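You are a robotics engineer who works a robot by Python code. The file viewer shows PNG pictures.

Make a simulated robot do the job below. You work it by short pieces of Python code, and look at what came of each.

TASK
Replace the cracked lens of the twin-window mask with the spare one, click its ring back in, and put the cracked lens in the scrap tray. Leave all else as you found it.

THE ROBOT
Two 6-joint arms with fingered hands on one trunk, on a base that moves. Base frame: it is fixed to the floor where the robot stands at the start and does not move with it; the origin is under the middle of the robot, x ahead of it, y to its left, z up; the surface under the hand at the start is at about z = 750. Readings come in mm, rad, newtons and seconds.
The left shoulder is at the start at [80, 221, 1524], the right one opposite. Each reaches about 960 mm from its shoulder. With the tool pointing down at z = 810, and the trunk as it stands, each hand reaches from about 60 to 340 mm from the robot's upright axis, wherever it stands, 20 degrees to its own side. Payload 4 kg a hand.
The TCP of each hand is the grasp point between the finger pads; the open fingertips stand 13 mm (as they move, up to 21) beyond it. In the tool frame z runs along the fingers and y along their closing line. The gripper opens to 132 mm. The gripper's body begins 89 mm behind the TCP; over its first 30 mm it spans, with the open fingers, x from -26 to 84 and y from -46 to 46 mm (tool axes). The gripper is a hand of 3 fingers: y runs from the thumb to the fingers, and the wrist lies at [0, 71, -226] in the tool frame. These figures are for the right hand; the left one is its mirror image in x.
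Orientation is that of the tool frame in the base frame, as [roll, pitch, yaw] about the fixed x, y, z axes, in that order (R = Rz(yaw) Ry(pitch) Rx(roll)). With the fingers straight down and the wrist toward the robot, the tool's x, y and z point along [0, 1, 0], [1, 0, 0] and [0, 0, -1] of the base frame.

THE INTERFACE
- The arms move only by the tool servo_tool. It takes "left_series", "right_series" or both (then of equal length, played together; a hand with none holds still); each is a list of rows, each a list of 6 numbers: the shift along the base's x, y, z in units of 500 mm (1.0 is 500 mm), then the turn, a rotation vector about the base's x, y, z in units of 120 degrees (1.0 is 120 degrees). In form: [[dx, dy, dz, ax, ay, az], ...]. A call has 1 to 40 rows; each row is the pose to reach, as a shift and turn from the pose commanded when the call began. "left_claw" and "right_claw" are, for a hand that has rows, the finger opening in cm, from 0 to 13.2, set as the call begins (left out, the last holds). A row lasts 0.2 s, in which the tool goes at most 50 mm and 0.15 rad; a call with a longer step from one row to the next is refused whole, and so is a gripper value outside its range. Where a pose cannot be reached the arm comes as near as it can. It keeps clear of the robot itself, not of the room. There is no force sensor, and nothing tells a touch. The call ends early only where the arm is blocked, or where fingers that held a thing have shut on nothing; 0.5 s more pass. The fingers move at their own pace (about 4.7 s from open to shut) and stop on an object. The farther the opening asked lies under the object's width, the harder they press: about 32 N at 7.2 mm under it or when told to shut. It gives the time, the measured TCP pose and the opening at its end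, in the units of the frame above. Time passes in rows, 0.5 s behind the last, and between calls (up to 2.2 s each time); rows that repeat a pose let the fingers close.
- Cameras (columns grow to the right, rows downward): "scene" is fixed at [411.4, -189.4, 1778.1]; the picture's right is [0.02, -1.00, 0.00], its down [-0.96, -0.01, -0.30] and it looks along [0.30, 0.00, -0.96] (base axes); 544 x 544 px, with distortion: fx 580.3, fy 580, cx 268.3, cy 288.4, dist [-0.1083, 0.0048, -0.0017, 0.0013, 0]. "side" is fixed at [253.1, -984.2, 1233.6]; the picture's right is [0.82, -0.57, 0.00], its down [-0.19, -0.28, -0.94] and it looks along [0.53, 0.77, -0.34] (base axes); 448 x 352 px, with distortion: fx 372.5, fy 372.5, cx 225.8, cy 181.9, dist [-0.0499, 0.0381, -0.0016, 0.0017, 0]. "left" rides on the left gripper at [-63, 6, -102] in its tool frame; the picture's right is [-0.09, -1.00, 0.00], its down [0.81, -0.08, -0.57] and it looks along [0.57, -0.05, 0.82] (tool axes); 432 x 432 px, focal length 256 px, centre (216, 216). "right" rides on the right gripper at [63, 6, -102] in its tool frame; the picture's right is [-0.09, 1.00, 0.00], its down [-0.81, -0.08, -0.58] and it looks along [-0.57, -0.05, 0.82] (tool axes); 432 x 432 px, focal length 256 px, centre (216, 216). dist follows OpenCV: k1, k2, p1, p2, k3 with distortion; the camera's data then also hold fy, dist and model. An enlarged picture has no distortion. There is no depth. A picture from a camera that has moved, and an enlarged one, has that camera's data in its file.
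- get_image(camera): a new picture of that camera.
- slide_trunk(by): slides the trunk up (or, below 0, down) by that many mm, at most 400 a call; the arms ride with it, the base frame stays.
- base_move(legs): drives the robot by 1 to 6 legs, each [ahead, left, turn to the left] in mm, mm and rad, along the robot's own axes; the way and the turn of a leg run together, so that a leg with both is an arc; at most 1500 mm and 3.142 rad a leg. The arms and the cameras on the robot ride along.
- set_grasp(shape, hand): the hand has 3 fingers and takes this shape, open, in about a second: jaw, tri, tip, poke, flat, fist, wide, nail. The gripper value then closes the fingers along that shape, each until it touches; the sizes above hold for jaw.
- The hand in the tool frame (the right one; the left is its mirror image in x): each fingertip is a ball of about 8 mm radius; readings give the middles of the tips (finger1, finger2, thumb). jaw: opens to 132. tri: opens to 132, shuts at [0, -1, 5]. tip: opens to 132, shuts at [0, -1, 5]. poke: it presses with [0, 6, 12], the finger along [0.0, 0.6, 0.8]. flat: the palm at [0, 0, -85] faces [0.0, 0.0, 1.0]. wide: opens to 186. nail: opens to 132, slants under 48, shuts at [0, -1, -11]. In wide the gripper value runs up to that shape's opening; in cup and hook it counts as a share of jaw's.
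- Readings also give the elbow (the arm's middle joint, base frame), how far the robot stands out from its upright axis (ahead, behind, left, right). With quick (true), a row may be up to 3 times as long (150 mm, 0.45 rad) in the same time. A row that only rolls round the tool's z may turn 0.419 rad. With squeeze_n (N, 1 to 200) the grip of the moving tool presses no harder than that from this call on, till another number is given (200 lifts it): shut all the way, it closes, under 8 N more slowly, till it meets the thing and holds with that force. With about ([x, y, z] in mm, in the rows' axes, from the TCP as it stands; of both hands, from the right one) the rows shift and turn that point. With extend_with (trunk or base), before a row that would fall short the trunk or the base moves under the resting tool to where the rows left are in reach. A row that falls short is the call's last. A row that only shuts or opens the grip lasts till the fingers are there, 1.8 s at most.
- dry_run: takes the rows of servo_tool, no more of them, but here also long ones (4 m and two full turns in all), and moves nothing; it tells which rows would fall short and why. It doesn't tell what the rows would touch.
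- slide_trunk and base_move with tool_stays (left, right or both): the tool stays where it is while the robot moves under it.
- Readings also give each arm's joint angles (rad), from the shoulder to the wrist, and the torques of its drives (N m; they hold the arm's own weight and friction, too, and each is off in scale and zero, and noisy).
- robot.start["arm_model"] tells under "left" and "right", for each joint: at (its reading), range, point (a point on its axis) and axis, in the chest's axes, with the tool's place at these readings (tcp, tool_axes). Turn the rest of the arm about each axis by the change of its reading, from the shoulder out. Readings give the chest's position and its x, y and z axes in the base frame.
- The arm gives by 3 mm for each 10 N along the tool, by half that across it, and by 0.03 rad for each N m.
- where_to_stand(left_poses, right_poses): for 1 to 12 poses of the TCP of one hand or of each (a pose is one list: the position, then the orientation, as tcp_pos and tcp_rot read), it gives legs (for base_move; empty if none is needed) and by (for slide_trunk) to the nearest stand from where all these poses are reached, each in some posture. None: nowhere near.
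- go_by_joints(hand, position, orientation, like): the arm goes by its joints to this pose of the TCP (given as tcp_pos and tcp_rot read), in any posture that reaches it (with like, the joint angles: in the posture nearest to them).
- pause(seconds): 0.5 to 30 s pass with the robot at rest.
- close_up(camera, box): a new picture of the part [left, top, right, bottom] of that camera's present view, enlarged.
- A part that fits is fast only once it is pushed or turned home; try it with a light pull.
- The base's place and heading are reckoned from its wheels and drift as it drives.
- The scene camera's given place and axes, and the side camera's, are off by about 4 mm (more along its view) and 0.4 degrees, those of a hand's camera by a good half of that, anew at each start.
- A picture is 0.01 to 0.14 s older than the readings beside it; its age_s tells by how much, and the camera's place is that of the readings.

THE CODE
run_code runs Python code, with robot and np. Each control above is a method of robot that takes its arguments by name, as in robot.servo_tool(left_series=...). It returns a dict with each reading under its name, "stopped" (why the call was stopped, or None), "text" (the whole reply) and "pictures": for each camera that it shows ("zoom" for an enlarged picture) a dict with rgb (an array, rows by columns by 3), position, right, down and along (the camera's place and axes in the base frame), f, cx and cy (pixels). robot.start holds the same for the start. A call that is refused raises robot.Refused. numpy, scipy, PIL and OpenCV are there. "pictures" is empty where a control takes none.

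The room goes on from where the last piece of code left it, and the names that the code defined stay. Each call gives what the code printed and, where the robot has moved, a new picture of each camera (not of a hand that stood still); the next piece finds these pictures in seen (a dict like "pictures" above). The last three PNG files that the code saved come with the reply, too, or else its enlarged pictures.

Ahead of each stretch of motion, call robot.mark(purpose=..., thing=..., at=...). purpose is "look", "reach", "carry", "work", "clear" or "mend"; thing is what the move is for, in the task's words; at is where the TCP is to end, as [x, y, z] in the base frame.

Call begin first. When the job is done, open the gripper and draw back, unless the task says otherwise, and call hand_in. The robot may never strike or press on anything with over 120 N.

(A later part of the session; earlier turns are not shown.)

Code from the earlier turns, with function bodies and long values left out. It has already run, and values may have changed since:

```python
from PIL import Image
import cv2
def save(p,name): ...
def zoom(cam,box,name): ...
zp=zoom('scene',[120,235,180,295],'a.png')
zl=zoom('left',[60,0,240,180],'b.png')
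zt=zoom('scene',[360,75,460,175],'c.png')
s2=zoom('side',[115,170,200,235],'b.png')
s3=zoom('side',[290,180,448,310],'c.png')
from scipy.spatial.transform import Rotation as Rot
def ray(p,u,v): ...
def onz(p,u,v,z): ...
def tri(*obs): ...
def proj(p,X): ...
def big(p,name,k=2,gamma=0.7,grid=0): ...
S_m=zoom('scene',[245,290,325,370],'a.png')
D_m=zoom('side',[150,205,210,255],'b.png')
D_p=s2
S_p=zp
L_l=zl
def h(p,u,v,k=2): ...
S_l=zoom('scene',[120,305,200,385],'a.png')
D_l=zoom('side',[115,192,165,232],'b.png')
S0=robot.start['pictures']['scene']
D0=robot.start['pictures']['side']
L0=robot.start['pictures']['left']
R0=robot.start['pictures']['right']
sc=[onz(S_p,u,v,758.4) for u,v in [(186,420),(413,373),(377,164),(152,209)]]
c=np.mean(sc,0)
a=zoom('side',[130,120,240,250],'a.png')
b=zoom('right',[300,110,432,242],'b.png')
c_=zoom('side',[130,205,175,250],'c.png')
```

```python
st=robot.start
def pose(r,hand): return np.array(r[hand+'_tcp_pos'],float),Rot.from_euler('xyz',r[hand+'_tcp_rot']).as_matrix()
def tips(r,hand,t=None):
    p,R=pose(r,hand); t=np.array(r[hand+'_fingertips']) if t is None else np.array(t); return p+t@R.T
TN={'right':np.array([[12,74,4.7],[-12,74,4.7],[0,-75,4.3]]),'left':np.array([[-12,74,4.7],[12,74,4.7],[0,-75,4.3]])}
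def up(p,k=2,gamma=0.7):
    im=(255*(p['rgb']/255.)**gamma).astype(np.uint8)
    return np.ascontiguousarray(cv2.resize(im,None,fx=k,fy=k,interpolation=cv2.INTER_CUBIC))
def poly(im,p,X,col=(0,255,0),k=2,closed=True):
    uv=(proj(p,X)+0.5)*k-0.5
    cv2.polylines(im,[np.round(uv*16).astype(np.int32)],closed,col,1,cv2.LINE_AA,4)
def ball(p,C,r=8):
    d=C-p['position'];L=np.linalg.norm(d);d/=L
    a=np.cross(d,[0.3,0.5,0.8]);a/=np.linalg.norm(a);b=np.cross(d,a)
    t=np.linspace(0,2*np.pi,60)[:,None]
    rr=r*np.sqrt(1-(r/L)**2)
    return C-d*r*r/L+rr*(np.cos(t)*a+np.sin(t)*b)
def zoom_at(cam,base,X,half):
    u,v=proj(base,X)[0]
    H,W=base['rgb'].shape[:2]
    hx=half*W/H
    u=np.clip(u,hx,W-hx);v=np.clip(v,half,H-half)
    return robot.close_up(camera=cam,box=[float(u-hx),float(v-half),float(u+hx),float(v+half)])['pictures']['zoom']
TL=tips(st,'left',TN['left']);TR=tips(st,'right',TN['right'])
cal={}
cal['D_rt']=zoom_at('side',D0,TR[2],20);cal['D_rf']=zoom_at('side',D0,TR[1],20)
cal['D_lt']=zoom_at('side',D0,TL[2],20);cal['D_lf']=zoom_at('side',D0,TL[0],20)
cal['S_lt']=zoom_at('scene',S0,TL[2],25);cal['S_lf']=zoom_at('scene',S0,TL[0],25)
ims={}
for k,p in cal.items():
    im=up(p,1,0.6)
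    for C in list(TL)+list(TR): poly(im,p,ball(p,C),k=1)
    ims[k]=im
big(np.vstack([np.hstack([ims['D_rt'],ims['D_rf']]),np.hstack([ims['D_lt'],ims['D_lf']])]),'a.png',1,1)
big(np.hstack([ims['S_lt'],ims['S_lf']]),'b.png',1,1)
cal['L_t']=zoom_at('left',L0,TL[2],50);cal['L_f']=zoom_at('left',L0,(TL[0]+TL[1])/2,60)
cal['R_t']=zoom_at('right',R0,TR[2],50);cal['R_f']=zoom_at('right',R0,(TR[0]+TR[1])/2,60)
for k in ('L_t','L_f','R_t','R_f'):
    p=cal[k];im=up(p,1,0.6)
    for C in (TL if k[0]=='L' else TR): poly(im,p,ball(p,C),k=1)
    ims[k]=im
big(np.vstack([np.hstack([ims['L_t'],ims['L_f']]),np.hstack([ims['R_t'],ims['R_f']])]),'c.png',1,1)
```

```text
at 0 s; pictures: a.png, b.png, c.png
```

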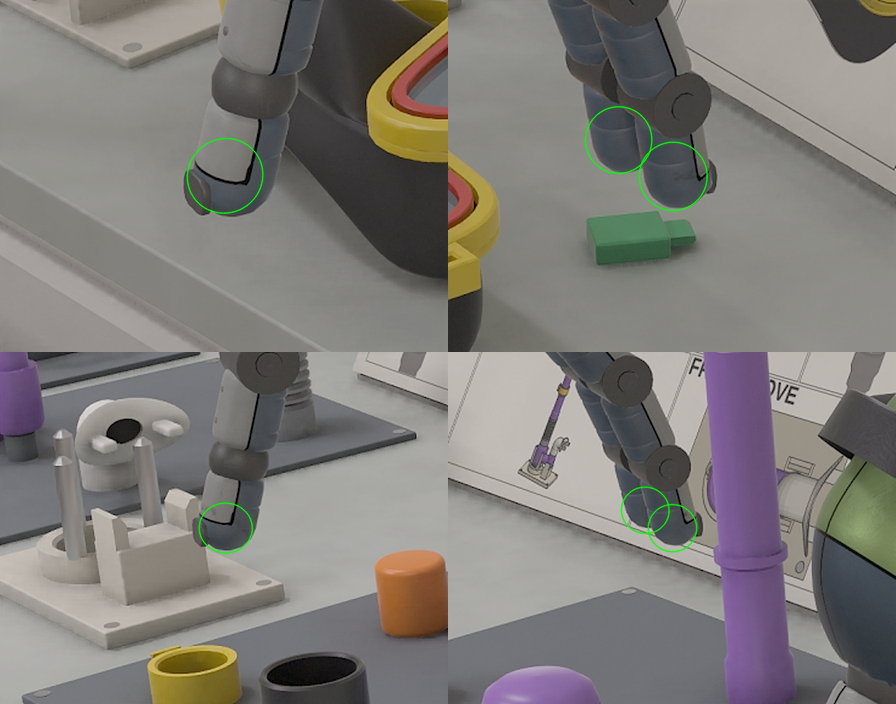

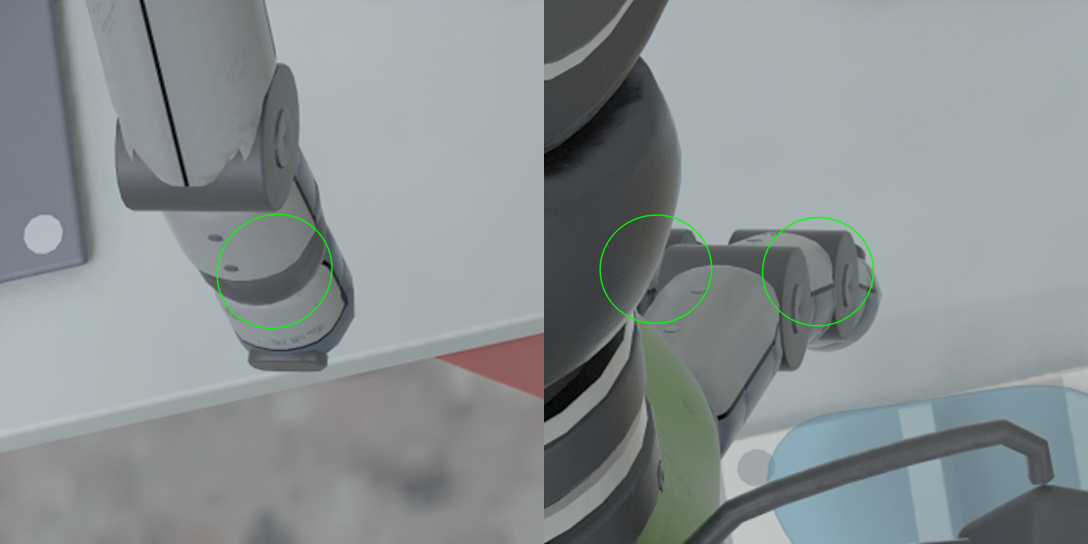

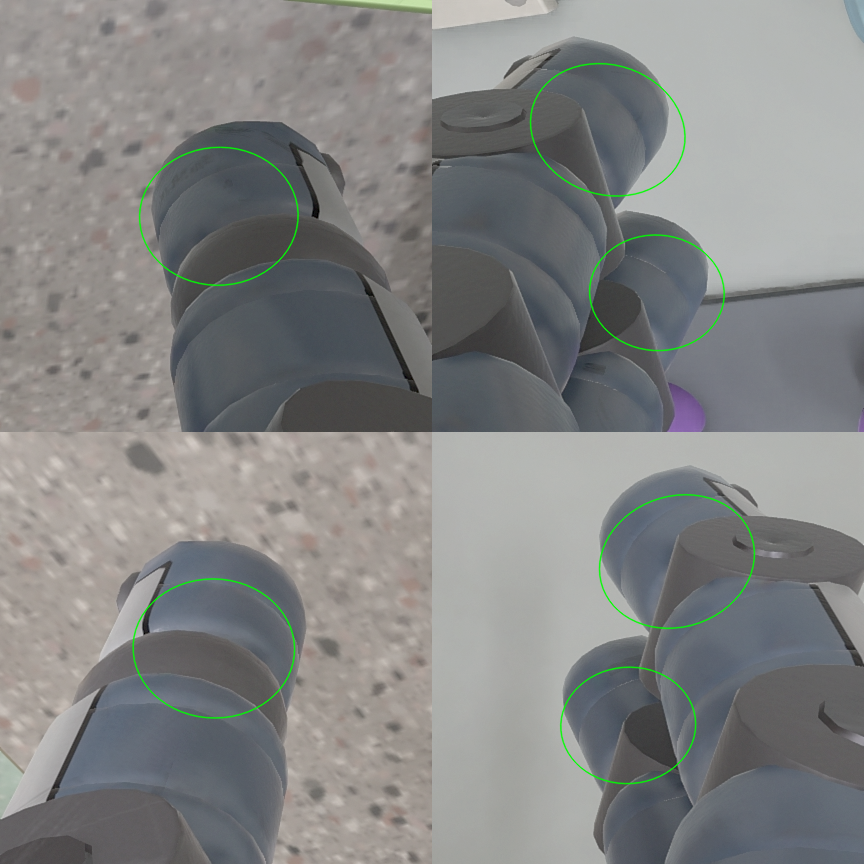

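```python
from scipy.optimize import least_squares
# ---------- camera adjustment
CORR={c:np.zeros(6) for c in ('scene','side','left','right')}
def fix(p,cam,x=None):
    x=CORR[cam] if x is None else x
    A=np.c_[p['right'],p['down'],p['along']]
    U,_,Vt=np.linalg.svd(A);A=U@Vt
    B=A@Rot.from_rotvec(x[3:]*1e-3).as_matrix()
    q=dict(p);q['position']=p['position']+A@x[:3];q['right'],q['down'],q['along']=B.T
    return q
OBS=[];KNOWN={}
def ob(name,cam,p,u,v,k=1,s=0.3):
    OBS.append((name,cam,{a:b for a,b in p.items() if a!='rgb'},(u+0.5)/k-0.5,(v+0.5)/k-0.5,s))
for n,a,b in [('crack',(561,491),(491,274)),('lugF',(921,430),(660,352)),('lugN',(928,611),(542,393)),('lugNb',(925,628),(546,440)),('tabF',(759,445),(571,258)),('tabN',(762,568),(499,281)),('brF',(199,279),(497,136)),('brN',(202,478),(381,176))]:
    ob(n,'scene',S_m,*a,2);ob(n,'side',D_m,*b,2)
for n,a,b in [('ps1',(186,420),(579,325)),('ps2',(413,373),(680,366)),('ps3',(377,164),(796,320))]:
    ob(n,'scene',S_p,*a);ob(n,'side',D_p,*b,2)
for n,a,b,c in [('rk1',(258,935),(96,391),(720,627)),('rk2',(911,794),(391,544),(642,66)),('rk3',(169,361),(479,253),(330,678)),('rk4',(809,226),None,(154,147)),('rl1',(697,838),(283,436),(681,270)),('rl2',(489,884),(189,389),(705,458))]:
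    ob(n,'scene',S_l,*a,2);ob(n,'left',L_l,*c,2)
    if b: ob(n,'side',D_l,*b,2)
for n,X,cam,k,uv in [('rt',TR[2],'side','D_rt',(232,177)),('rf2',TR[1],'side','D_rf',(227,173)),('rf1',TR[0],'side','D_rf',(173,137)),('lt',TL[2],'side','D_lt',(228,172)),('lf',TL[0],'side','D_lf',(223,170)),('lt',TL[2],'scene','S_lt',(288,297)),('lf',TL[0],'scene','S_lf',(277,295))]:
    KNOWN[n]=X;ob(n,cam,cal[k],*uv,s=0.9)
PTS={}
def BA(verbose=True):
    cams=list(CORR);names=sorted({o[0] for o in OBS if o[0] not in KNOWN})
    for n in names:
        if n not in PTS: PTS[n]=tri(*[(fix(o[2],o[1]),o[3],o[4]) for o in OBS if o[0]==n])[0]
    x0=np.r_[np.concatenate([CORR[c] for c in cams]),np.concatenate([PTS[n] for n in names])]
    sig={'scene':[3,3,5,4.5,4.5,4.5],'side':[3,3,5,4.5,4.5,4.5],'left':[1.5,1.5,2.5,2.7,2.7,2.7],'right':[1.5,1.5,2.5,2.7,2.7,2.7]}
    def f(x):
        C={c:x[6*i:6*i+6] for i,c in enumerate(cams)};P={n:x[24+3*i:27+3*i] for i,n in enumerate(names)};P.update(KNOWN)
        r=[];cache={}
        for n,cam,p,u,v,s in OBS:
            key=(cam,tuple(p['position']),p['f'],p['cx'],p['cy'])
            if key not in cache: cache[key]=fix(p,cam,C[cam])
            q=cache[key];d=(P[n]-q['position'])@q['along']
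            r.append((proj(q,P[n])[0]-[u,v])*d/q['f']/s)
        return np.r_[np.concatenate(r),np.concatenate([C[c]/sig[c] for c in cams])]
    s=least_squares(f,x0,loss='soft_l1',f_scale=2,max_nfev=15)
    for i,c in enumerate(cams): CORR[c]=s.x[6*i:6*i+6]
    for i,n in enumerate(names): PTS[n]=s.x[24+3*i:27+3*i]
    if verbose:
        for c in cams: print(c,CORR[c])
        for n in names: print(n,PTS[n],end='; ')
        print();r=s.fun[:2*len(OBS)].reshape(-1,2)
        print('rms',np.sqrt((r**2).mean()),[(o[0],o[1],(e*o[5]).round(2)) for o,e in zip(OBS,r) if np.abs(e).max()>1.7])
BA()
# ---------- arm model
AM=st['arm_model']
def fk(hand,q,full=False):
    m=AM[hand];R=np.eye(3);t=np.zeros(3);pts=[]
    for i in range(7):
        a=np.array(m['axis'][i]);p=np.array(m['point'][i]);pts.append(R@p+t)
        if i==2: continue
        Ri=Rot.from_rotvec(a/np.linalg.norm(a)*(q[i]-m['at'][i])).as_matrix()
        t=R@(p-Ri@p)+t;R=R@Ri
    P=R@np.array(m['tcp'])+t;Rt=R@np.array(m['tool_axes']).T
    return (P,Rt,np.array(pts)) if full else (P,Rt)
IDX=[0,1,3,4,5,6]
def ik(hand,P,R,chest,q0,head=0):
    Rc=Rot.from_euler('z',head).as_matrix()
    Pc=Rc.T@(np.array(P,float)-chest);Rr=Rc.T@R
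    rg=np.array(AM[hand]['range'])[IDX]
    def f(x):
        q=np.zeros(7);q[IDX]=x;p,r=fk(hand,q)
        return np.r_[p-Pc,200*Rot.from_matrix(r@Rr.T).as_rotvec()]
    x0=np.clip(np.array(q0)[IDX],rg[:,0]+1e-3,rg[:,1]-1e-3)
    s=least_squares(f,x0,bounds=(rg[:,0],rg[:,1]),max_nfev=60)
    q=np.zeros(7);q[IDX]=s.x
    return q,np.linalg.norm(s.fun)
# outlines
Sf=fix(S_m,'scene')
def contour(p,maskfn,k=2):
    im=cv2.resize(p['rgb'],None,fx=k,fy=k,interpolation=cv2.INTER_CUBIC).astype(float)
    m=maskfn(im).astype(np.uint8)
    cs,hi=cv2.findContours(m,cv2.RETR_LIST,cv2.CHAIN_APPROX_NONE)
    cs=sorted(cs,key=lambda c:-cv2.contourArea(c))
    return [(c[:,0,:]+0.5)/k-0.5 for c in cs]
isred=lambda im:(im[...,0]>1.7*im[...,1])&(im[...,0]>70)
isyel=lambda im:(im[...,1]>1.7*im[...,2])&(im[...,1]>55)
cs=contour(S_m,isred)
ZR=808.5
ringO=np.array([onz(Sf,u,v,ZR) for u,v in cs[0][::8]]);ringI=np.array([onz(Sf,u,v,ZR) for u,v in cs[1][::8]])
print(ringO.min(0),ringO.max(0),ringI.min(0),ringI.max(0))
def centroid(X):
    M=cv2.moments(X[:,:2].astype(np.float32));return np.array([M['m10']/M['m00'],M['m01']/M['m00']])
print('centroid',centroid(ringO))
S_all=robot.close_up(camera='scene',box=[200,275,320,395])['pictures']['zoom']
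def ortho(p,cx,cy,z,half=60,res=8,gamma=0.6,grid=10):
    n=int(2*half*res);j,i=np.meshgrid(np.arange(n),np.arange(n))
    X=np.c_[cx+half-(i.ravel()+.5)/res,cy+half-(j.ravel()+.5)/res,np.full(n*n,z)]
    uv=proj(p,X).astype(np.float32)
    im=cv2.remap((255*(p['rgb']/255.)**gamma).astype(np.uint8),uv[:,0].reshape(n,n),uv[:,1].reshape(n,n),cv2.INTER_CUBIC)
    if grid:
        ov=im.copy()
        for x in range(int(np.ceil((cx-half)/grid))*grid,int(cx+half),grid):
            r=int((cx+half-x)*res);cv2.line(ov,(0,r),(n,r),(255,255,255),1);cv2.putText(im,str(x),(2,r-2),0,0.4,(0,255,255));cv2.putText(ov,str(x),(2,r-2),0,0.4,(0,255,255))
        for y in range(int(np.ceil((cy-half)/grid))*grid,int(cy+half),grid):
            c=int((cy+half-y)*res);cv2.line(ov,(c,0),(c,n),(255,255,255),1);cv2.putText(im,str(y),(c+2,12),0,0.4,(0,255,255));cv2.putText(ov,str(y),(c+2,12),0,0.4,(0,255,255))
        im=cv2.addWeighted(im,0.75,ov,0.25,0)
    return im
Image.fromarray(ortho(fix(S_all,'scene'),630,-172,808,100,5.5,0.45)).save('a.png')
Image.fromarray(ortho(fix(L_l,'left'),615,5,770,55,8)).save('b.png')
Image.fromarray(ortho(fix(S_l,'scene'),615,5,770,55,8)).save('c.png')
```

```text
scene [-0.94 -0.39 -2.56  2.88  1.36  5.74]
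side [-1.14 -1.94 -0.03 -3.43  0.49  1.56]
left [-0.03  0.86  2.36 -0.92  1.7  -1.98]
right [ 0. -0. -0. -0. -0.  0.]
brF [ 674.25 -170.24  808.05]; brN [ 648.61 -171.05  806.83]; crack [ 647.53 -216.75  805.44]; lugF [ 656.02 -262.77  806.6 ]; lugN [ 632.3  -263.3   805.98]; lugNb [ 632.32 -263.65  796.86]; ps1 [742.5   54.28 755.94]; ps2 [753.44   7.61 755.82]; ps3 [800.    18.02 756.28]; rk1 [569.19  45.18 753.92]; rk2 [588.68 -40.65 753.99]; rk3 [647.15  63.09 753.87]; rk4 [666.7  -22.8  754.28]; rl1 [580.69 -14.68 765.64]; rl2 [574.56  12.67 765.36]; tabF [ 650.81 -241.38  817.82]; tabN [ 635.47 -241.81  817.7 ]; 
rms 0.4434277512086322 []
[ 599.81 -244.21  808.5 ] [ 675.4  -174.73  808.5 ] [ 604.12 -240.31  808.5 ] [ 670.77 -178.82  808.5 ]
centroid [ 642.71 -213.42]
at 0 s; pictures: a.png, b.png, c.png
```

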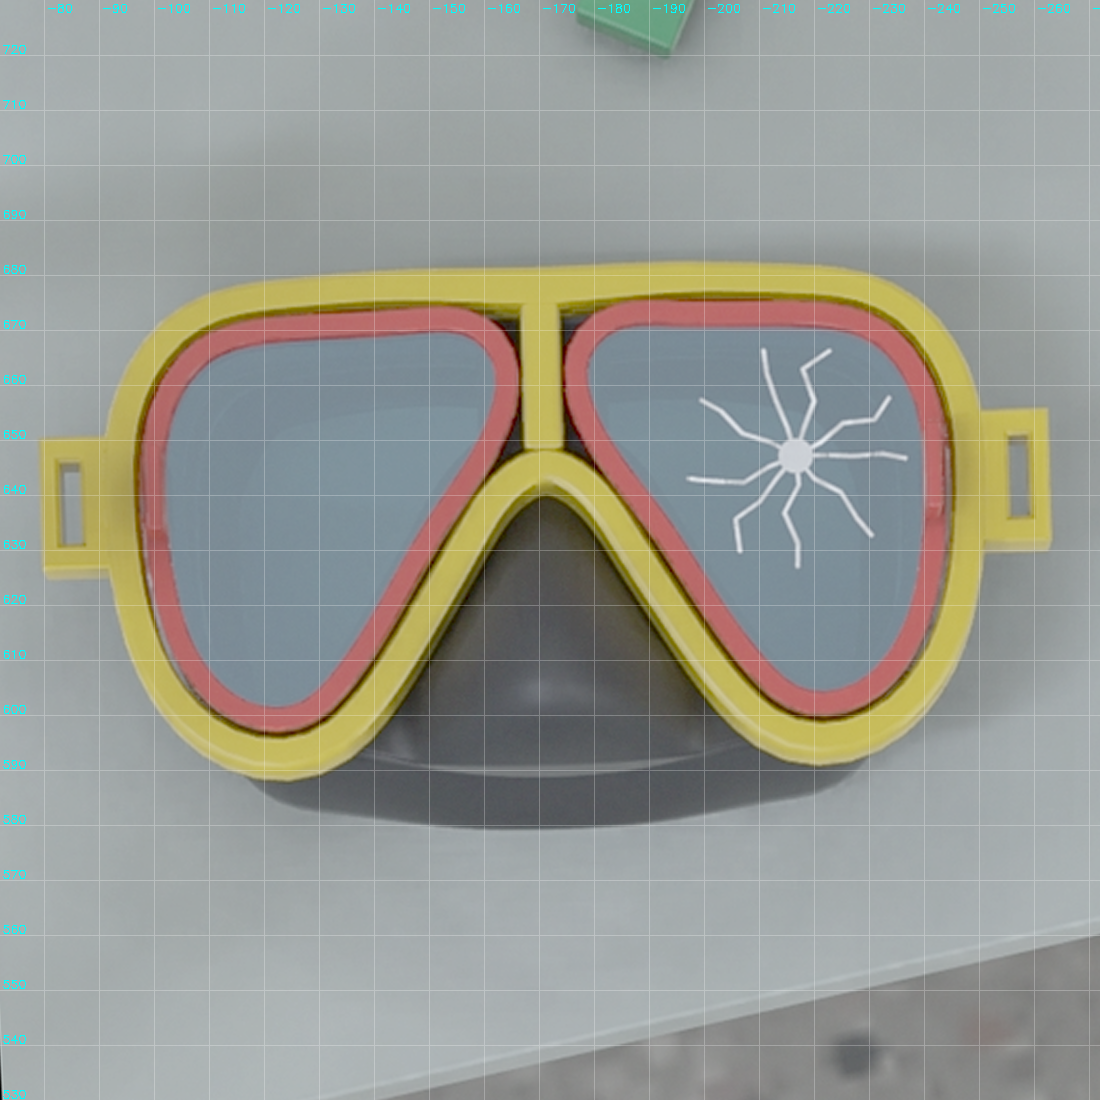

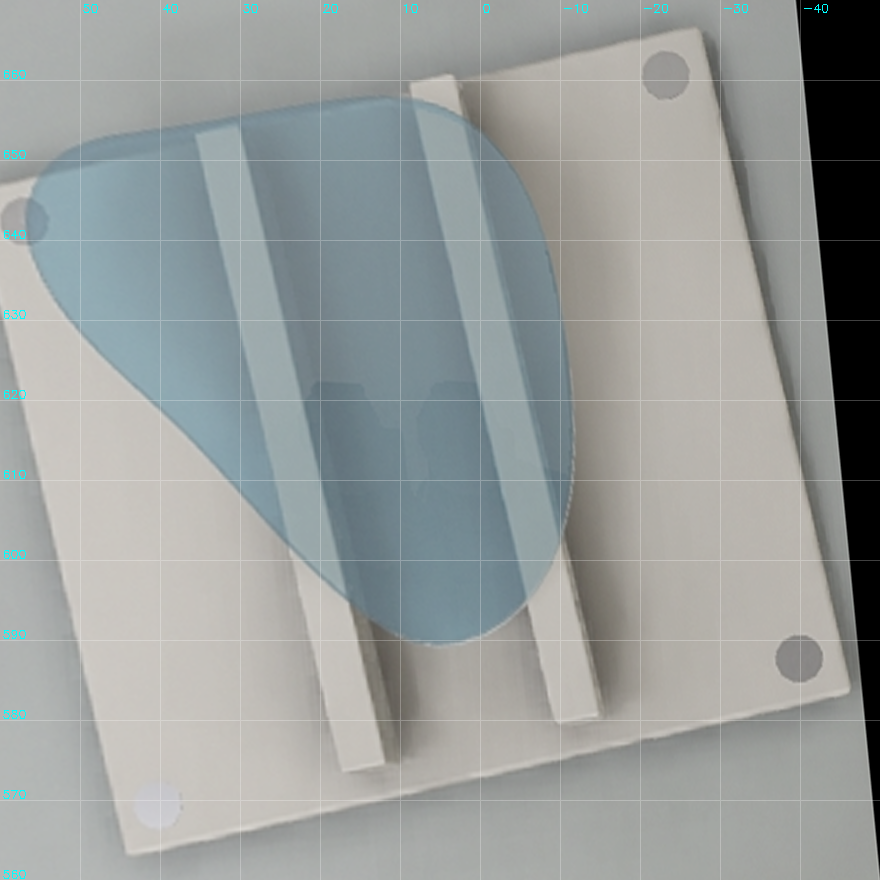

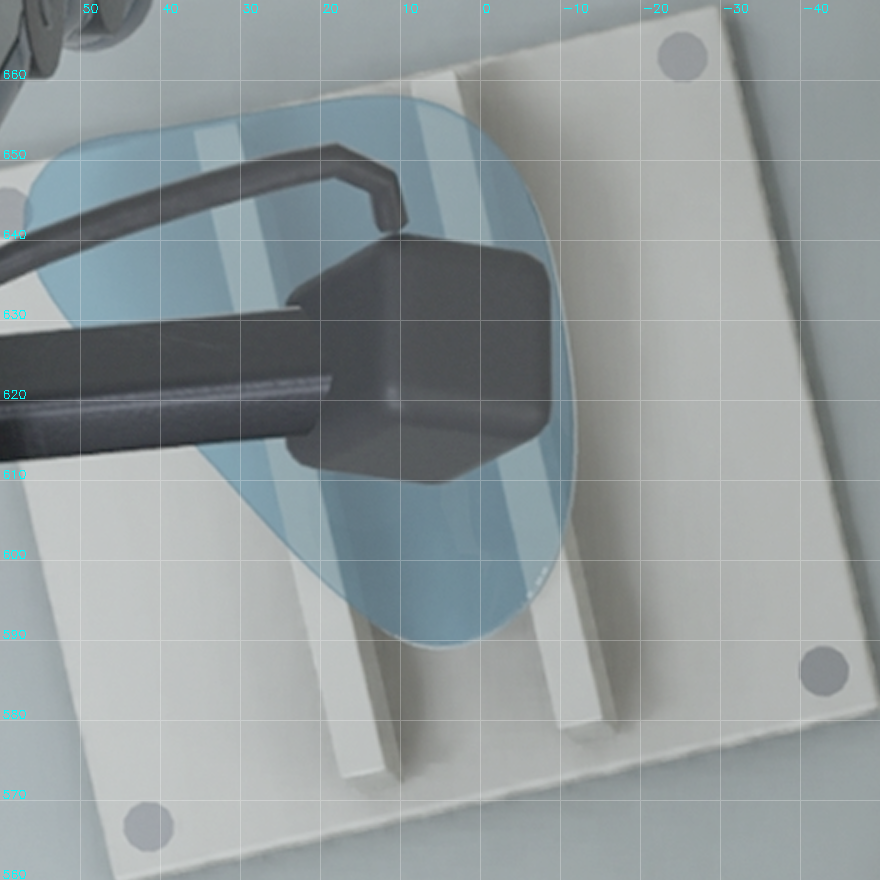

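```python
from scipy.spatial import cKDTree
from scipy.ndimage import gaussian_filter1d
isblue=lambda im:(im[...,2]-im[...,0]>8)
cs=contour(L_l,lambda im:isblue(cv2.GaussianBlur(im,(0,0),1.5)))
Lf=fix(L_l,'left')
lens0=np.array([onz(Lf,u,v,767.2) for u,v in gaussian_filter1d(cs[0],5,axis=0,mode='wrap')[::3]])
cs=contour(S_m,isred)
ringO=np.array([onz(Sf,u,v,807) for u,v in gaussian_filter1d(cs[0],5,axis=0,mode='wrap')[::3]])
ringI=np.array([onz(Sf,u,v,807) for u,v in gaussian_filter1d(cs[1],5,axis=0,mode='wrap')[::3]])
def rz(a): return Rot.from_euler('z',a,degrees=True).as_matrix()
def rx(a): return Rot.from_euler('x',a,degrees=True).as_matrix()
def ry(a): return Rot.from_euler('y',a,degrees=True).as_matrix()
def sd(C,X):
    c=C[:,:2].astype(np.float32)
    return np.array([cv2.pointPolygonTest(c,(float(a),float(b)),True) for a,b in X[:,:2]])
lc=np.r_[centroid(lens0),767.2];rc=np.r_[centroid(ringO),807]
print(lc,rc,centroid(ringI))
def f(x): return sd(ringO,(lens0[::3]-lc)@rz(x[2]).T+rc+[x[0],x[1],0])-x[3]
s=least_squares(f,[0,0,-10,2],diff_step=None,x_scale=1,jac=lambda x:np.array([(f(x+d)-f(x-d))/0.2 for d in 0.1*np.eye(4)]).T)
print(s.x,np.abs(s.fun).max(),s.fun.std())
im=up(S_m);poly(im,Sf,(lens0-lc)@rz(s.x[2]).T+rc+[s.x[0],s.x[1],0]);Image.fromarray(im).save('a.png')
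z=robot.close_up(camera='scene',box=[205,170,285,235])['pictures']['zoom'];big(z,'b.png',2,0.45)
z=robot.close_up(camera='scene',box=[122,105,208,175])['pictures']['zoom'];big(z,'c.png',2,0.45)
Df=fix(D_m,'side')
for uv in [(185,145),(110,325),(95,412),(215,372),(270,605)]:
    o,d=ray(Df,(uv[0]+.5)/2-.5,(uv[1]+.5)/2-.5)
    print(uv,[o+d*(y-o[1])/d[1] for y in (-160,-172,-190,-210)])
Sa=fix(S_all,'scene')
for X in ([590,-172,808],[579.5,-172,808],[604,-172,808]):
    uv=proj(Sa,np.array(X,float))[0];print([onz(Sa,*uv,z) for z in (820,800,790,780,760)])
```

```text
[628.48  18.44 767.2 ] [ 643.07 -213.47  807.  ] [ 642.88 -213.74]
[ 0.05 -0.03 -9.72  2.36] 0.7022421231050919 0.19772643577186438
(185, 145) [array([ 614.04, -160.  ,  818.31]), array([ 608.77, -172.  ,  824.39]), array([ 600.87, -190.  ,  833.51]), array([ 592.08, -210.  ,  843.65])]
(110, 325) [array([ 596.56, -160.  ,  785.93]), array([ 591.54, -172.  ,  792.48]), array([ 584.02, -190.  ,  802.31]), array([ 575.66, -210.  ,  813.23])]
(95, 412) [array([ 592.29, -160.  ,  768.94]), array([ 587.33, -172.  ,  775.75]), array([ 579.9 , -190.  ,  785.95]), array([ 571.65, -210.  ,  797.28])]
(215, 372) [array([ 617.04, -160.  ,  769.93]), array([ 611.72, -172.  ,  776.72]), array([ 603.75, -190.  ,  786.9 ]), array([ 594.89, -210.  ,  798.21])]
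(270, 605) [array([ 625.3 , -160.  ,  716.66]), array([ 619.86, -172.  ,  724.22]), array([ 611.71, -190.  ,  735.57]), array([ 602.65, -210.  ,  748.17])]
[array([ 587.79, -172.2 ,  820.  ]), array([ 591.47, -171.86,  800.  ]), array([ 593.31, -171.7 ,  790.  ]), array([ 595.15, -171.53,  780.  ]), array([ 598.83, -171.19,  760.  ])]
[array([ 577.42, -172.2 ,  820.  ]), array([ 580.89, -171.86,  800.  ]), array([ 582.62, -171.7 ,  790.  ]), array([ 584.35, -171.53,  780.  ]), array([ 587.82, -171.19,  760.  ])]
[array([ 601.62, -172.2 ,  820.  ]), array([ 605.59, -171.86,  800.  ]), array([ 607.57, -171.7 ,  790.  ]), array([ 609.56, -171.53,  780.  ]), array([ 613.52, -171.19,  760.  ])]
at 0 s; pictures: a.png, b.png, c.png
```

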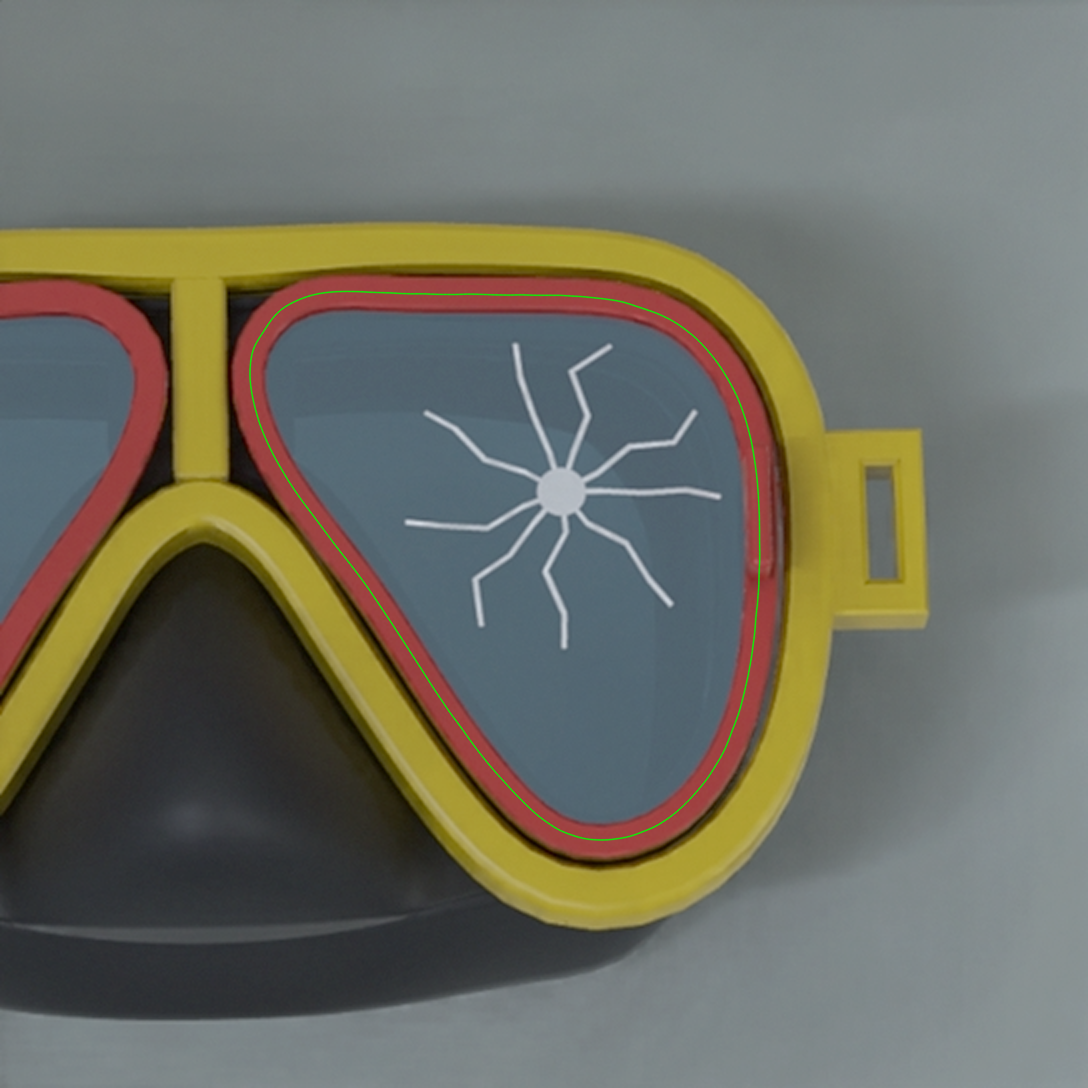

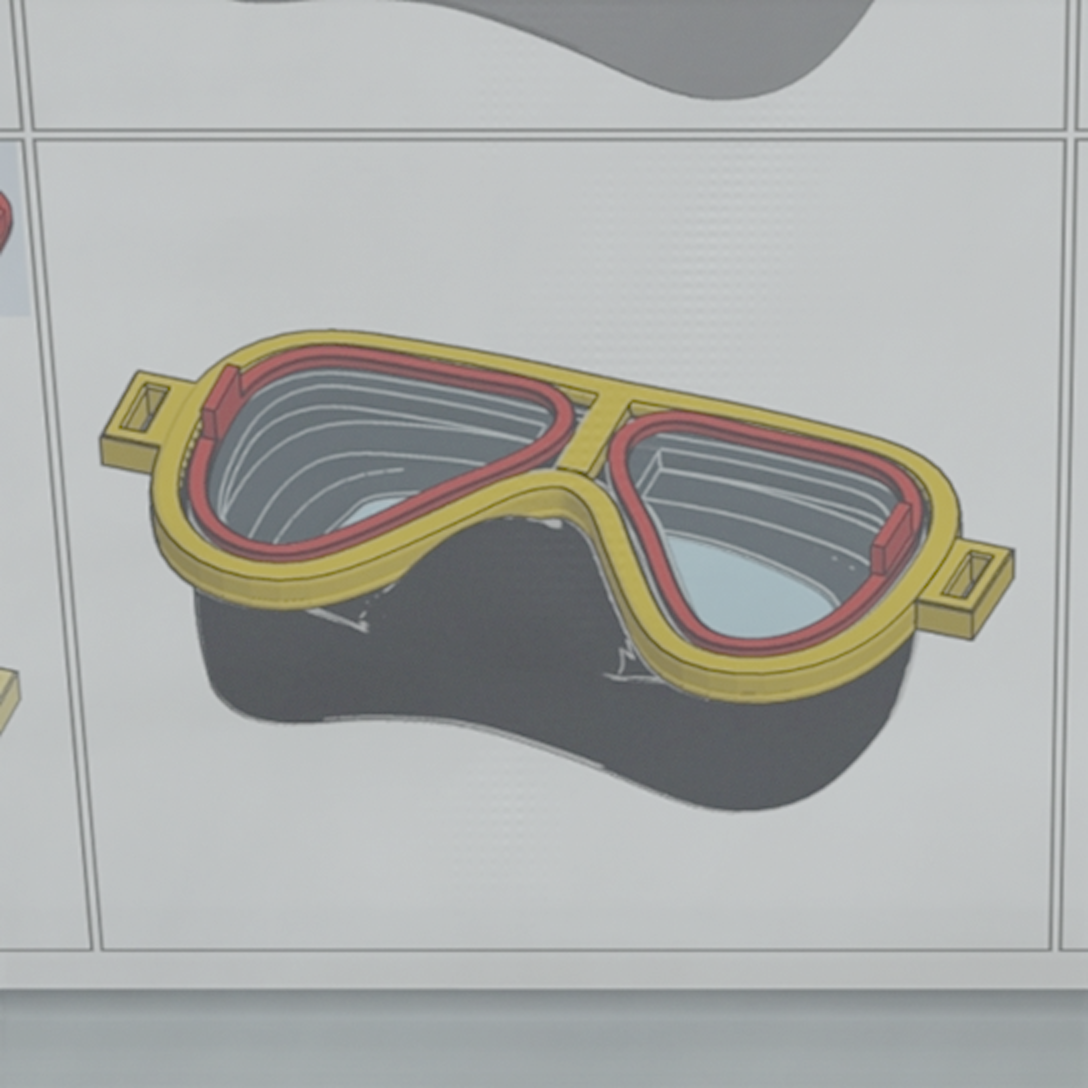

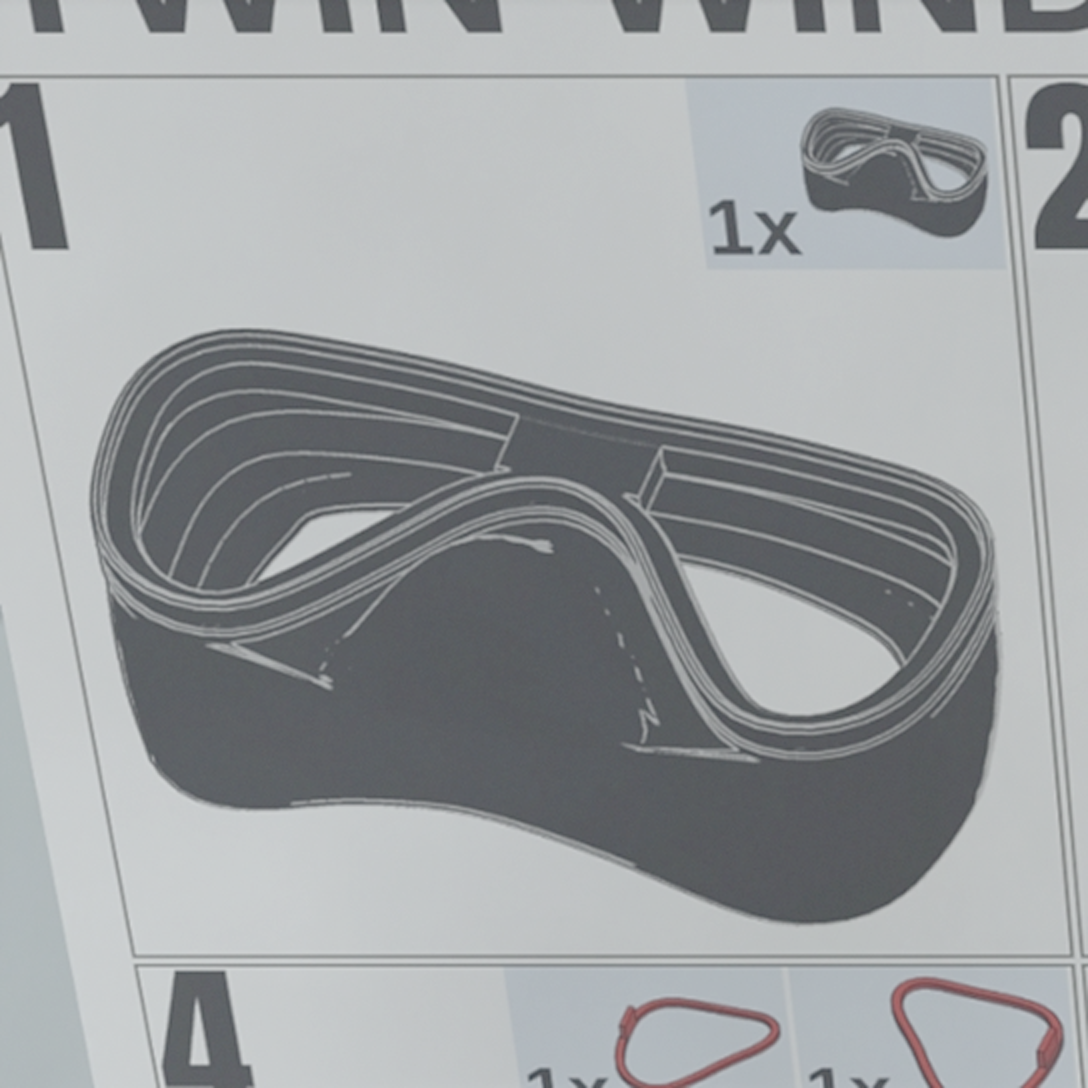

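```python
S0f=fix(S0,'scene');D0f=fix(D0,'side');L0f=fix(L0,'left')
print('leg foot',onz(S0f,183,427,0),onz(S0f,178,410,0),'other',onz(S0f,532,345,0))
print('base corner',tri((L0f,318,125),(S0f,125,541)),[onz(L0f,310,100,z) for z in (100,200,300)])
print('tray',[onz(fix(zt,'scene'),u,v,775) for u,v in [(420,322),(342,88),(103,386)]])
print('white mask top',tri((S0f,497,154),(D0f,401,241)),onz(S0f,408,225,755),onz(S0f,394,173,755))
print('board',tri((S0f,357,235),(D0f,275,242)),tri((S0f,376,84),(D0f,322,137)))
post=(PTS['ps1']+PTS['ps3'])/2;print('post',post,[onz(fix(S_p,'scene'),207,170,z) for z in (826,828,830,832)])
RD=np.array([[0,1,0],[1,0,0],[0,0,-1.]]).T
MY=1.75
def tool(yaw,tilt=0,pitch=0): return rz(yaw)@rx(tilt)@ry(pitch)@RD
print(tool(0,-45))
mg=np.array([639,-171.5,804.])
def keyposes(psi=70):
    Lp=[('pre',mg+[0,50,50],tool(MY,-45)),('mask',mg,tool(MY,-45)),('up',mg+[0,0,95],tool(MY,-45))]
    pp=np.r_[post[:2],0]+rz(psi)@(mg-np.r_[rc[:2],0])
    Lp+=[('overpost',pp+[0,0,95],tool(MY+psi,-45)),('post',pp+[0,0,8],tool(MY+psi,-45)),('spare',[625,12,768],tool(10)),('spareD',[625,12,768],tool(-43)),('dropD',[640,-219,815],tool(-53)),('drop',[640,-219,815],tool(0)),('ringpick',[735,-110,763],tool(90)),('ringput',[643,-242,820],tool(92))]
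    Rp=[('pre',[643,-262,880],tool(-88)),('tab',[643,-242,820],tool(-88)),('lay',[735,-110,763],tool(-88)),('lens',[771,36,832],tool(-180+psi)),('wait',[680,-400,900],tool(-120)),('overtray',[1085,-455,880],tool(-150)),('tray',[1085,-455,770],tool(-150))]
    return Lp,Rp
def evalstand(bx,by,hd,zc,psi=70):
    print('stand',bx,by,hd,zc)
    for hand,ps in zip(('left','right'),keyposes(psi)):
        q=st[hand+'_joint angles']
        for n,P,R in ps:
            q,e=ik(hand,P,R,np.array([bx+4,by-2,zc]),q,hd)
            print('  ',hand,n,q[IDX].round(2),round(e,1))
evalstand(0,0,0,1250)
evalstand(150,-150,0,1450)
evalstand(230,-230,0.2,1450)
```

```text
leg foot [526.34  71.14   0.  ] [577.13  88.74   0.  ] other [  785.58 -1025.14     0.  ]
base corner (array([208.71, 189.6 , 129.91]), [7.42, 7.42]) [array([248.56, 114.07, 100.  ]), array([284.39,  98.14, 200.  ]), array([320.22,  82.21, 300.  ])]
tray [array([1054.34, -524.65,  775.  ]), array([1159.16, -502.39,  775.  ]), array([1025.43, -402.31,  775.  ])]
white mask top (array([ 975.02, -612.6 ,  834.41]), [1.08, 1.08]) [ 862.35 -453.27  755.  ] [ 974.79 -432.87  755.  ]
board (array([ 840.46, -353.63,  755.82]), [0.6, 0.6]) (array([ 989.67, -352.02, 1014.39]), [1.28, 1.28])
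post [771.25  36.15 756.11] [array([771.77,  37.45, 826.  ]), array([771.01,  36.98, 828.  ]), array([770.26,  36.5 , 830.  ]), array([769.5 ,  36.03, 832.  ])]
[[ 0.    1.    0.  ]
 [ 0.71  0.   -0.71]
 [-0.71  0.   -0.71]]
stand 0 0 0 1250
   left pre [-0.28  0.91  0.63  0.93 -2.01  0.23] 14.4
   left mask [-0.35  1.06  0.21  0.86 -1.78  0.05] 3.2
   left up [-0.35  0.94  0.72  0.99 -2.01  0.38] 9.2
   left overpost [-0.11  0.47  1.58  0.84 -1.47  1.24] 0.0
   left post [-0.11  0.41  1.42  0.87 -1.32  1.06] 0.0
   left spare [-0.31  1.07  0.25  0.33 -2.01  0.52] 16.5
   left spareD [-0.41  1.18  0.03 -0.23 -1.92 -0.34] 12.2
   left dropD [-0.69  1.2   0.21 -0.16 -1.88 -0.25] 56.9
   left drop [-0.61  1.19  0.21  0.4  -1.8   0.62] 49.7
   left ringpick [-0.38  1.1   0.21  0.73 -1.06  1.66] 21.9
   left ringput [-0.61  1.05  0.48  0.6  -1.14  2.07] 0.0
   right pre [ 0.2   0.62  1.44  0.8  -2.01  1.76] 19.2
   right tab [ 0.16  0.59  1.34  0.75 -1.97  1.67] 0.0
   right lay [-0.06  0.92  0.56  0.7  -1.49  1.54] 0.0
   right lens [-0.28  1.17  0.26  0.64 -1.07  1.99] 0.0
   right wait [ 0.4   0.77  1.25  0.72 -1.84  1.96] 0.0
   right overtray [ 0.26  1.24  0.21  0.83 -0.49  1.79] 203.5
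   right tray [ 0.25  1.12  0.21  0.98 -0.42  1.62] 230.3
stand 150 -150 0 1450
   left pre [-0.07  0.25  1.15  0.78 -2.01 -0.05] 20.4
   left mask [-0.17  0.38  0.84  0.76 -1.88 -0.12] 0.0
   left up [-0.18  0.22  1.33  0.89 -2.01  0.16] 23.1
   left overpost [ 0.25  0.    1.63  0.99 -1.49  0.7 ] 0.0
   left post [ 0.25  0.05  1.32  1.02 -1.35  0.47] 0.0
   left spare [-0.1   0.28  1.07  0.19 -2.01  0.3 ] 6.8
   left spareD [-0.23  0.25  1.12 -0.35 -1.98 -0.56] 0.0
   left dropD [-0.65  0.63  0.67 -0.19 -1.97 -0.29] 0.0
   left drop [-0.54  0.58  0.75  0.36 -1.93  0.56] 0.0
   left ringpick [-0.21  0.48  0.76  0.74 -1.19  1.51] 0.0
   left ringput [-0.53  0.27  1.25  0.63 -1.18  2.  ] 0.0
   right pre [-0.09  0.1   1.65  0.7  -1.67  1.73] 0.0
   right tab [-0.14  0.11  1.47  0.7  -1.51  1.66] 0.0
   right lay [-0.36  0.62  0.51  0.79 -1.03  1.51] 0.0
   right lens [-0.59  0.9   0.21  0.72 -0.61  2.01] 10.1
   right wait [ 0.25  0.97  0.03  0.76 -1.42  1.58] 125.5
   right overtray [ 0.13  1.    0.21  0.85 -0.45  1.84] 120.8
   right tray [ 0.13  0.88  0.21  1.12 -0.34  1.54] 169.8
stand 230 -230 0.2 1450
   left pre [-0.1   0.78  0.03  0.51 -1.93 -0.6 ] 62.3
   left mask [-0.21  0.73  0.03  0.6  -1.76 -0.54] 40.1
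   left up [-0.21  0.83  0.03  0.6  -2.01 -0.51] 83.0
   left overpost [ 0.36  0.78  0.03  1.04 -1.76 -0.2 ] 121.9
   left post [ 0.34  0.66  0.03  1.08 -1.52 -0.3 ] 79.1
   left spare [-0.14  0.77  0.03  0.08 -1.73  0.09] 60.4
   left spareD [-0.3   0.76  0.03 -0.4  -1.65 -0.5 ] 69.0
   left dropD [-0.79  0.89  0.03 -0.22 -1.77 -0.29] 46.6
   left drop [-0.65  0.88  0.03  0.29 -1.75  0.38] 48.5
   left ringpick [-0.27  0.81  0.03  0.83 -1.13  1.16] 41.7
   left ringput [-0.58  0.86  0.03  0.82 -1.15  1.56] 101.1
   right pre [-0.13 -0.19  1.96  0.66 -1.54  1.92] 0.0
   right tab [-0.19 -0.17  1.76  0.67 -1.37  1.86] 0.0
   right lay [-0.38  0.26  1.09  0.68 -1.06  1.86] 0.0
   right lens [-0.59  0.57  0.83  0.39 -0.78  2.52] 0.0
   right wait [ 0.3  -0.23  2.05  0.63 -1.51  2.06] 0.0
   right overtray [ 0.28  0.98  0.21  0.66 -0.6   2.09] 28.3
   right tray [ 0.27  0.83  0.21  0.93 -0.4   1.78] 77.0
at 0 s; pictures: none, as the robot has not moved
```

```python
def rodr(a,t):
    K=np.array([[0,-a[2],a[1]],[a[2],0,-a[0]],[-a[1],a[0],0]]);return np.eye(3)+np.sin(t)*K+(1-np.cos(t))*K@K
MM={hd:{k:np.array(v,float) for k,v in AM[hd].items()} for hd in AM}
def fkJ(hand,q):
    m=MM[hand];R=np.eye(3);t=np.zeros(3);pts=[];ax=[]
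    for i in IDX:
        a=m['axis'][i];a=a/np.linalg.norm(a);p=m['point'][i];pts.append(R@p+t);ax.append(R@a)
        Ri=rodr(a,q[i]-m['at'][i]);t=R@(p-Ri@p)+t;R=R@Ri
    P=R@m['tcp']+t;ax=np.array(ax);pts=np.array(pts)
    return P,R@m['tool_axes'].T,np.r_[np.cross(ax,P-pts).T,200*ax.T],pts
def ik(hand,P,R,chest,q0,head=0):
    Rc=rodr([0,0,1],head);Pc=Rc.T@(np.array(P,float)-chest);Rr=Rc.T@R
    q=np.array(q0,float);q[3]=max(q[3],0.8)
    for it in range(40):
        p,r,J,_=fkJ(hand,q);e=np.r_[Pc-p,200*Rot.from_matrix(Rr@r.T).as_rotvec()]
        if np.linalg.norm(e)<0.05: break
        d=J.T@np.linalg.solve(J@J.T+50*np.eye(6),e);d*=min(1,0.35/np.abs(d).max());q[IDX]+=d;q[3]=max(q[3],0.25)
    return q,np.linalg.norm(e)
def margin(hand,q,e):
    rg=MM[hand]['range'][IDX].copy();rg[2,0]=0.45
    return min((q[IDX]-rg[:,0]).min(),(rg[:,1]-q[IDX]).min())-e/100
mg=np.array([639,-168,800.])
import itertools,time
t0=time.time();res=[]
for bx,by,zc in itertools.product((140,190,240),(-80,-160,-240),(1400,1460,1524)):
    ms=[]
    for hand,ps in zip(('left','right'),keyposes(70)):
        q=st[hand+'_joint angles']
        for n,P,R in ps:
            if 'tray' in n: continue
            q,e=ik(hand,P,R,np.array([bx+4,by-2,zc]),q,0);ms.append((round(margin(hand,q,e),2),hand[0]+n))
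    res.append((sorted(ms)[:4],bx,by,zc))
for r in sorted(res,reverse=True): print([(float(a),b) for a,b in r[0]],r[1:])
print(time.time()-t0)
```

```text
[(-0.06, 'lspareD'), (-0.01, 'ldropD'), (-0.01, 'lspare'), (0.02, 'lpre')] (240, -80, 1460)
[(-0.12, 'lup'), (-0.11, 'lpre'), (-0.05, 'ldropD'), (-0.05, 'lspare')] (190, -160, 1460)
[(-0.13, 'ldropD'), (-0.13, 'lpre'), (-0.12, 'lup'), (-0.07, 'lspare')] (240, -160, 1460)
[(-0.14, 'lspareD'), (-0.13, 'lspare'), (-0.09, 'ldropD'), (-0.08, 'lpre')] (140, -80, 1400)
[(-0.2, 'lspareD'), (-0.17, 'lspare'), (-0.13, 'ldropD'), (-0.09, 'lpre')] (190, -80, 1400)
[(-0.21, 'lpre'), (-0.21, 'lup'), (-0.19, 'lspare'), (-0.17, 'rlens')] (140, -160, 1400)
[(-0.24, 'lspareD'), (-0.23, 'ldropD'), (-0.19, 'lspare'), (-0.09, 'lpre')] (240, -80, 1400)
[(-0.25, 'ldropD'), (-0.24, 'lpre'), (-0.23, 'lspare'), (-0.23, 'lup')] (190, -160, 1400)
[(-0.26, 'ldropD'), (-0.01, 'lspareD'), (0.01, 'lspare'), (0.03, 'lpre')] (190, -80, 1460)
[(-0.32, 'ldropD'), (-0.25, 'lpre'), (-0.25, 'lspare'), (-0.23, 'lup')] (240, -160, 1400)
[(-0.35, 'rlens'), (-0.28, 'lup'), (-0.26, 'lpre'), (-0.17, 'ldropD')] (240, -240, 1460)
[(-0.4, 'lpre'), (-0.39, 'lup'), (-0.34, 'ldropD'), (-0.29, 'ldrop')] (240, -240, 1400)
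[(-0.74, 'rlens'), (0.01, 'lup'), (0.03, 'lpre'), (0.11, 'ldropD')] (240, -160, 1524)
[(-0.78, 'rlens'), (-0.37, 'lpre'), (-0.37, 'lup'), (-0.28, 'ldropD')] (190, -240, 1400)
[(-1.14, 'rlens'), (-0.4, 'rlay'), (-0.26, 'lup'), (-0.22, 'lpre')] (190, -240, 1460)
[(-1.9, 'rlay'), (-1.89, 'rlens'), (-0.14, 'lup'), (-0.08, 'lpre')] (240, -240, 1524)
[(-2.06, 'ldropD'), (-0.08, 'ldrop'), (0.16, 'lspareD'), (0.16, 'lup')] (240, -80, 1524)
[(-2.32, 'ldrop'), (-0.66, 'ldropD'), (-0.41, 'lringpick'), (-0.03, 'rlens')] (140, -80, 1460)
[(-2.41, 'rlay'), (-1.21, 'rlens'), (-0.11, 'ldropD'), (-0.03, 'lringpick')] (190, -160, 1524)
[(-2.53, 'rlens'), (-0.32, 'rlay'), (-0.1, 'lup'), (-0.06, 'lpre')] (140, -160, 1460)
[(-2.61, 'ldrop'), (-1.92, 'ldropD'), (-1.51, 'lmask'), (-0.82, 'lringpick')] (190, -80, 1524)
[(-2.97, 'rlens'), (-0.34, 'lup'), (-0.32, 'lpre'), (-0.22, 'ldrop')] (140, -240, 1400)
[(-3.13, 'rlay'), (-2.91, 'rlens'), (-0.1, 'lup'), (-0.03, 'lpre')] (190, -240, 1524)
[(-3.35, 'lringpick'), (-2.65, 'ldropD'), (-1.49, 'rlay'), (-1.21, 'ldrop')] (140, -80, 1524)
[(-3.7, 'rlens'), (-2.45, 'lmask'), (-2.31, 'rlay'), (-1.46, 'lringpick')] (140, -240, 1524)
[(-3.89, 'rlens'), (-2.74, 'lringpick'), (-2.72, 'ldropD'), (-1.94, 'rlay')] (140, -160, 1524)
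[(-4.0, 'rlens'), (-1.24, 'rlay'), (-0.22, 'lup'), (-0.16, 'lpre')] (140, -240, 1460)
0.9836647510528564
at 0 s; pictures: none, as the robot has not moved
```

```python
a=zoom('scene',[100,374,270,544],'a.png');big(a,'a.png',2,0.6)
b=zoom('side',[60,210,240,352],'b.png');big(b,'b.png',2,0.6)
c_=zoom('left',[262,0,432,170],'c.png');big(c_,'c.png',2,0.6)
```

```text
at 0 s; pictures: a.png, b.png, c.png
```

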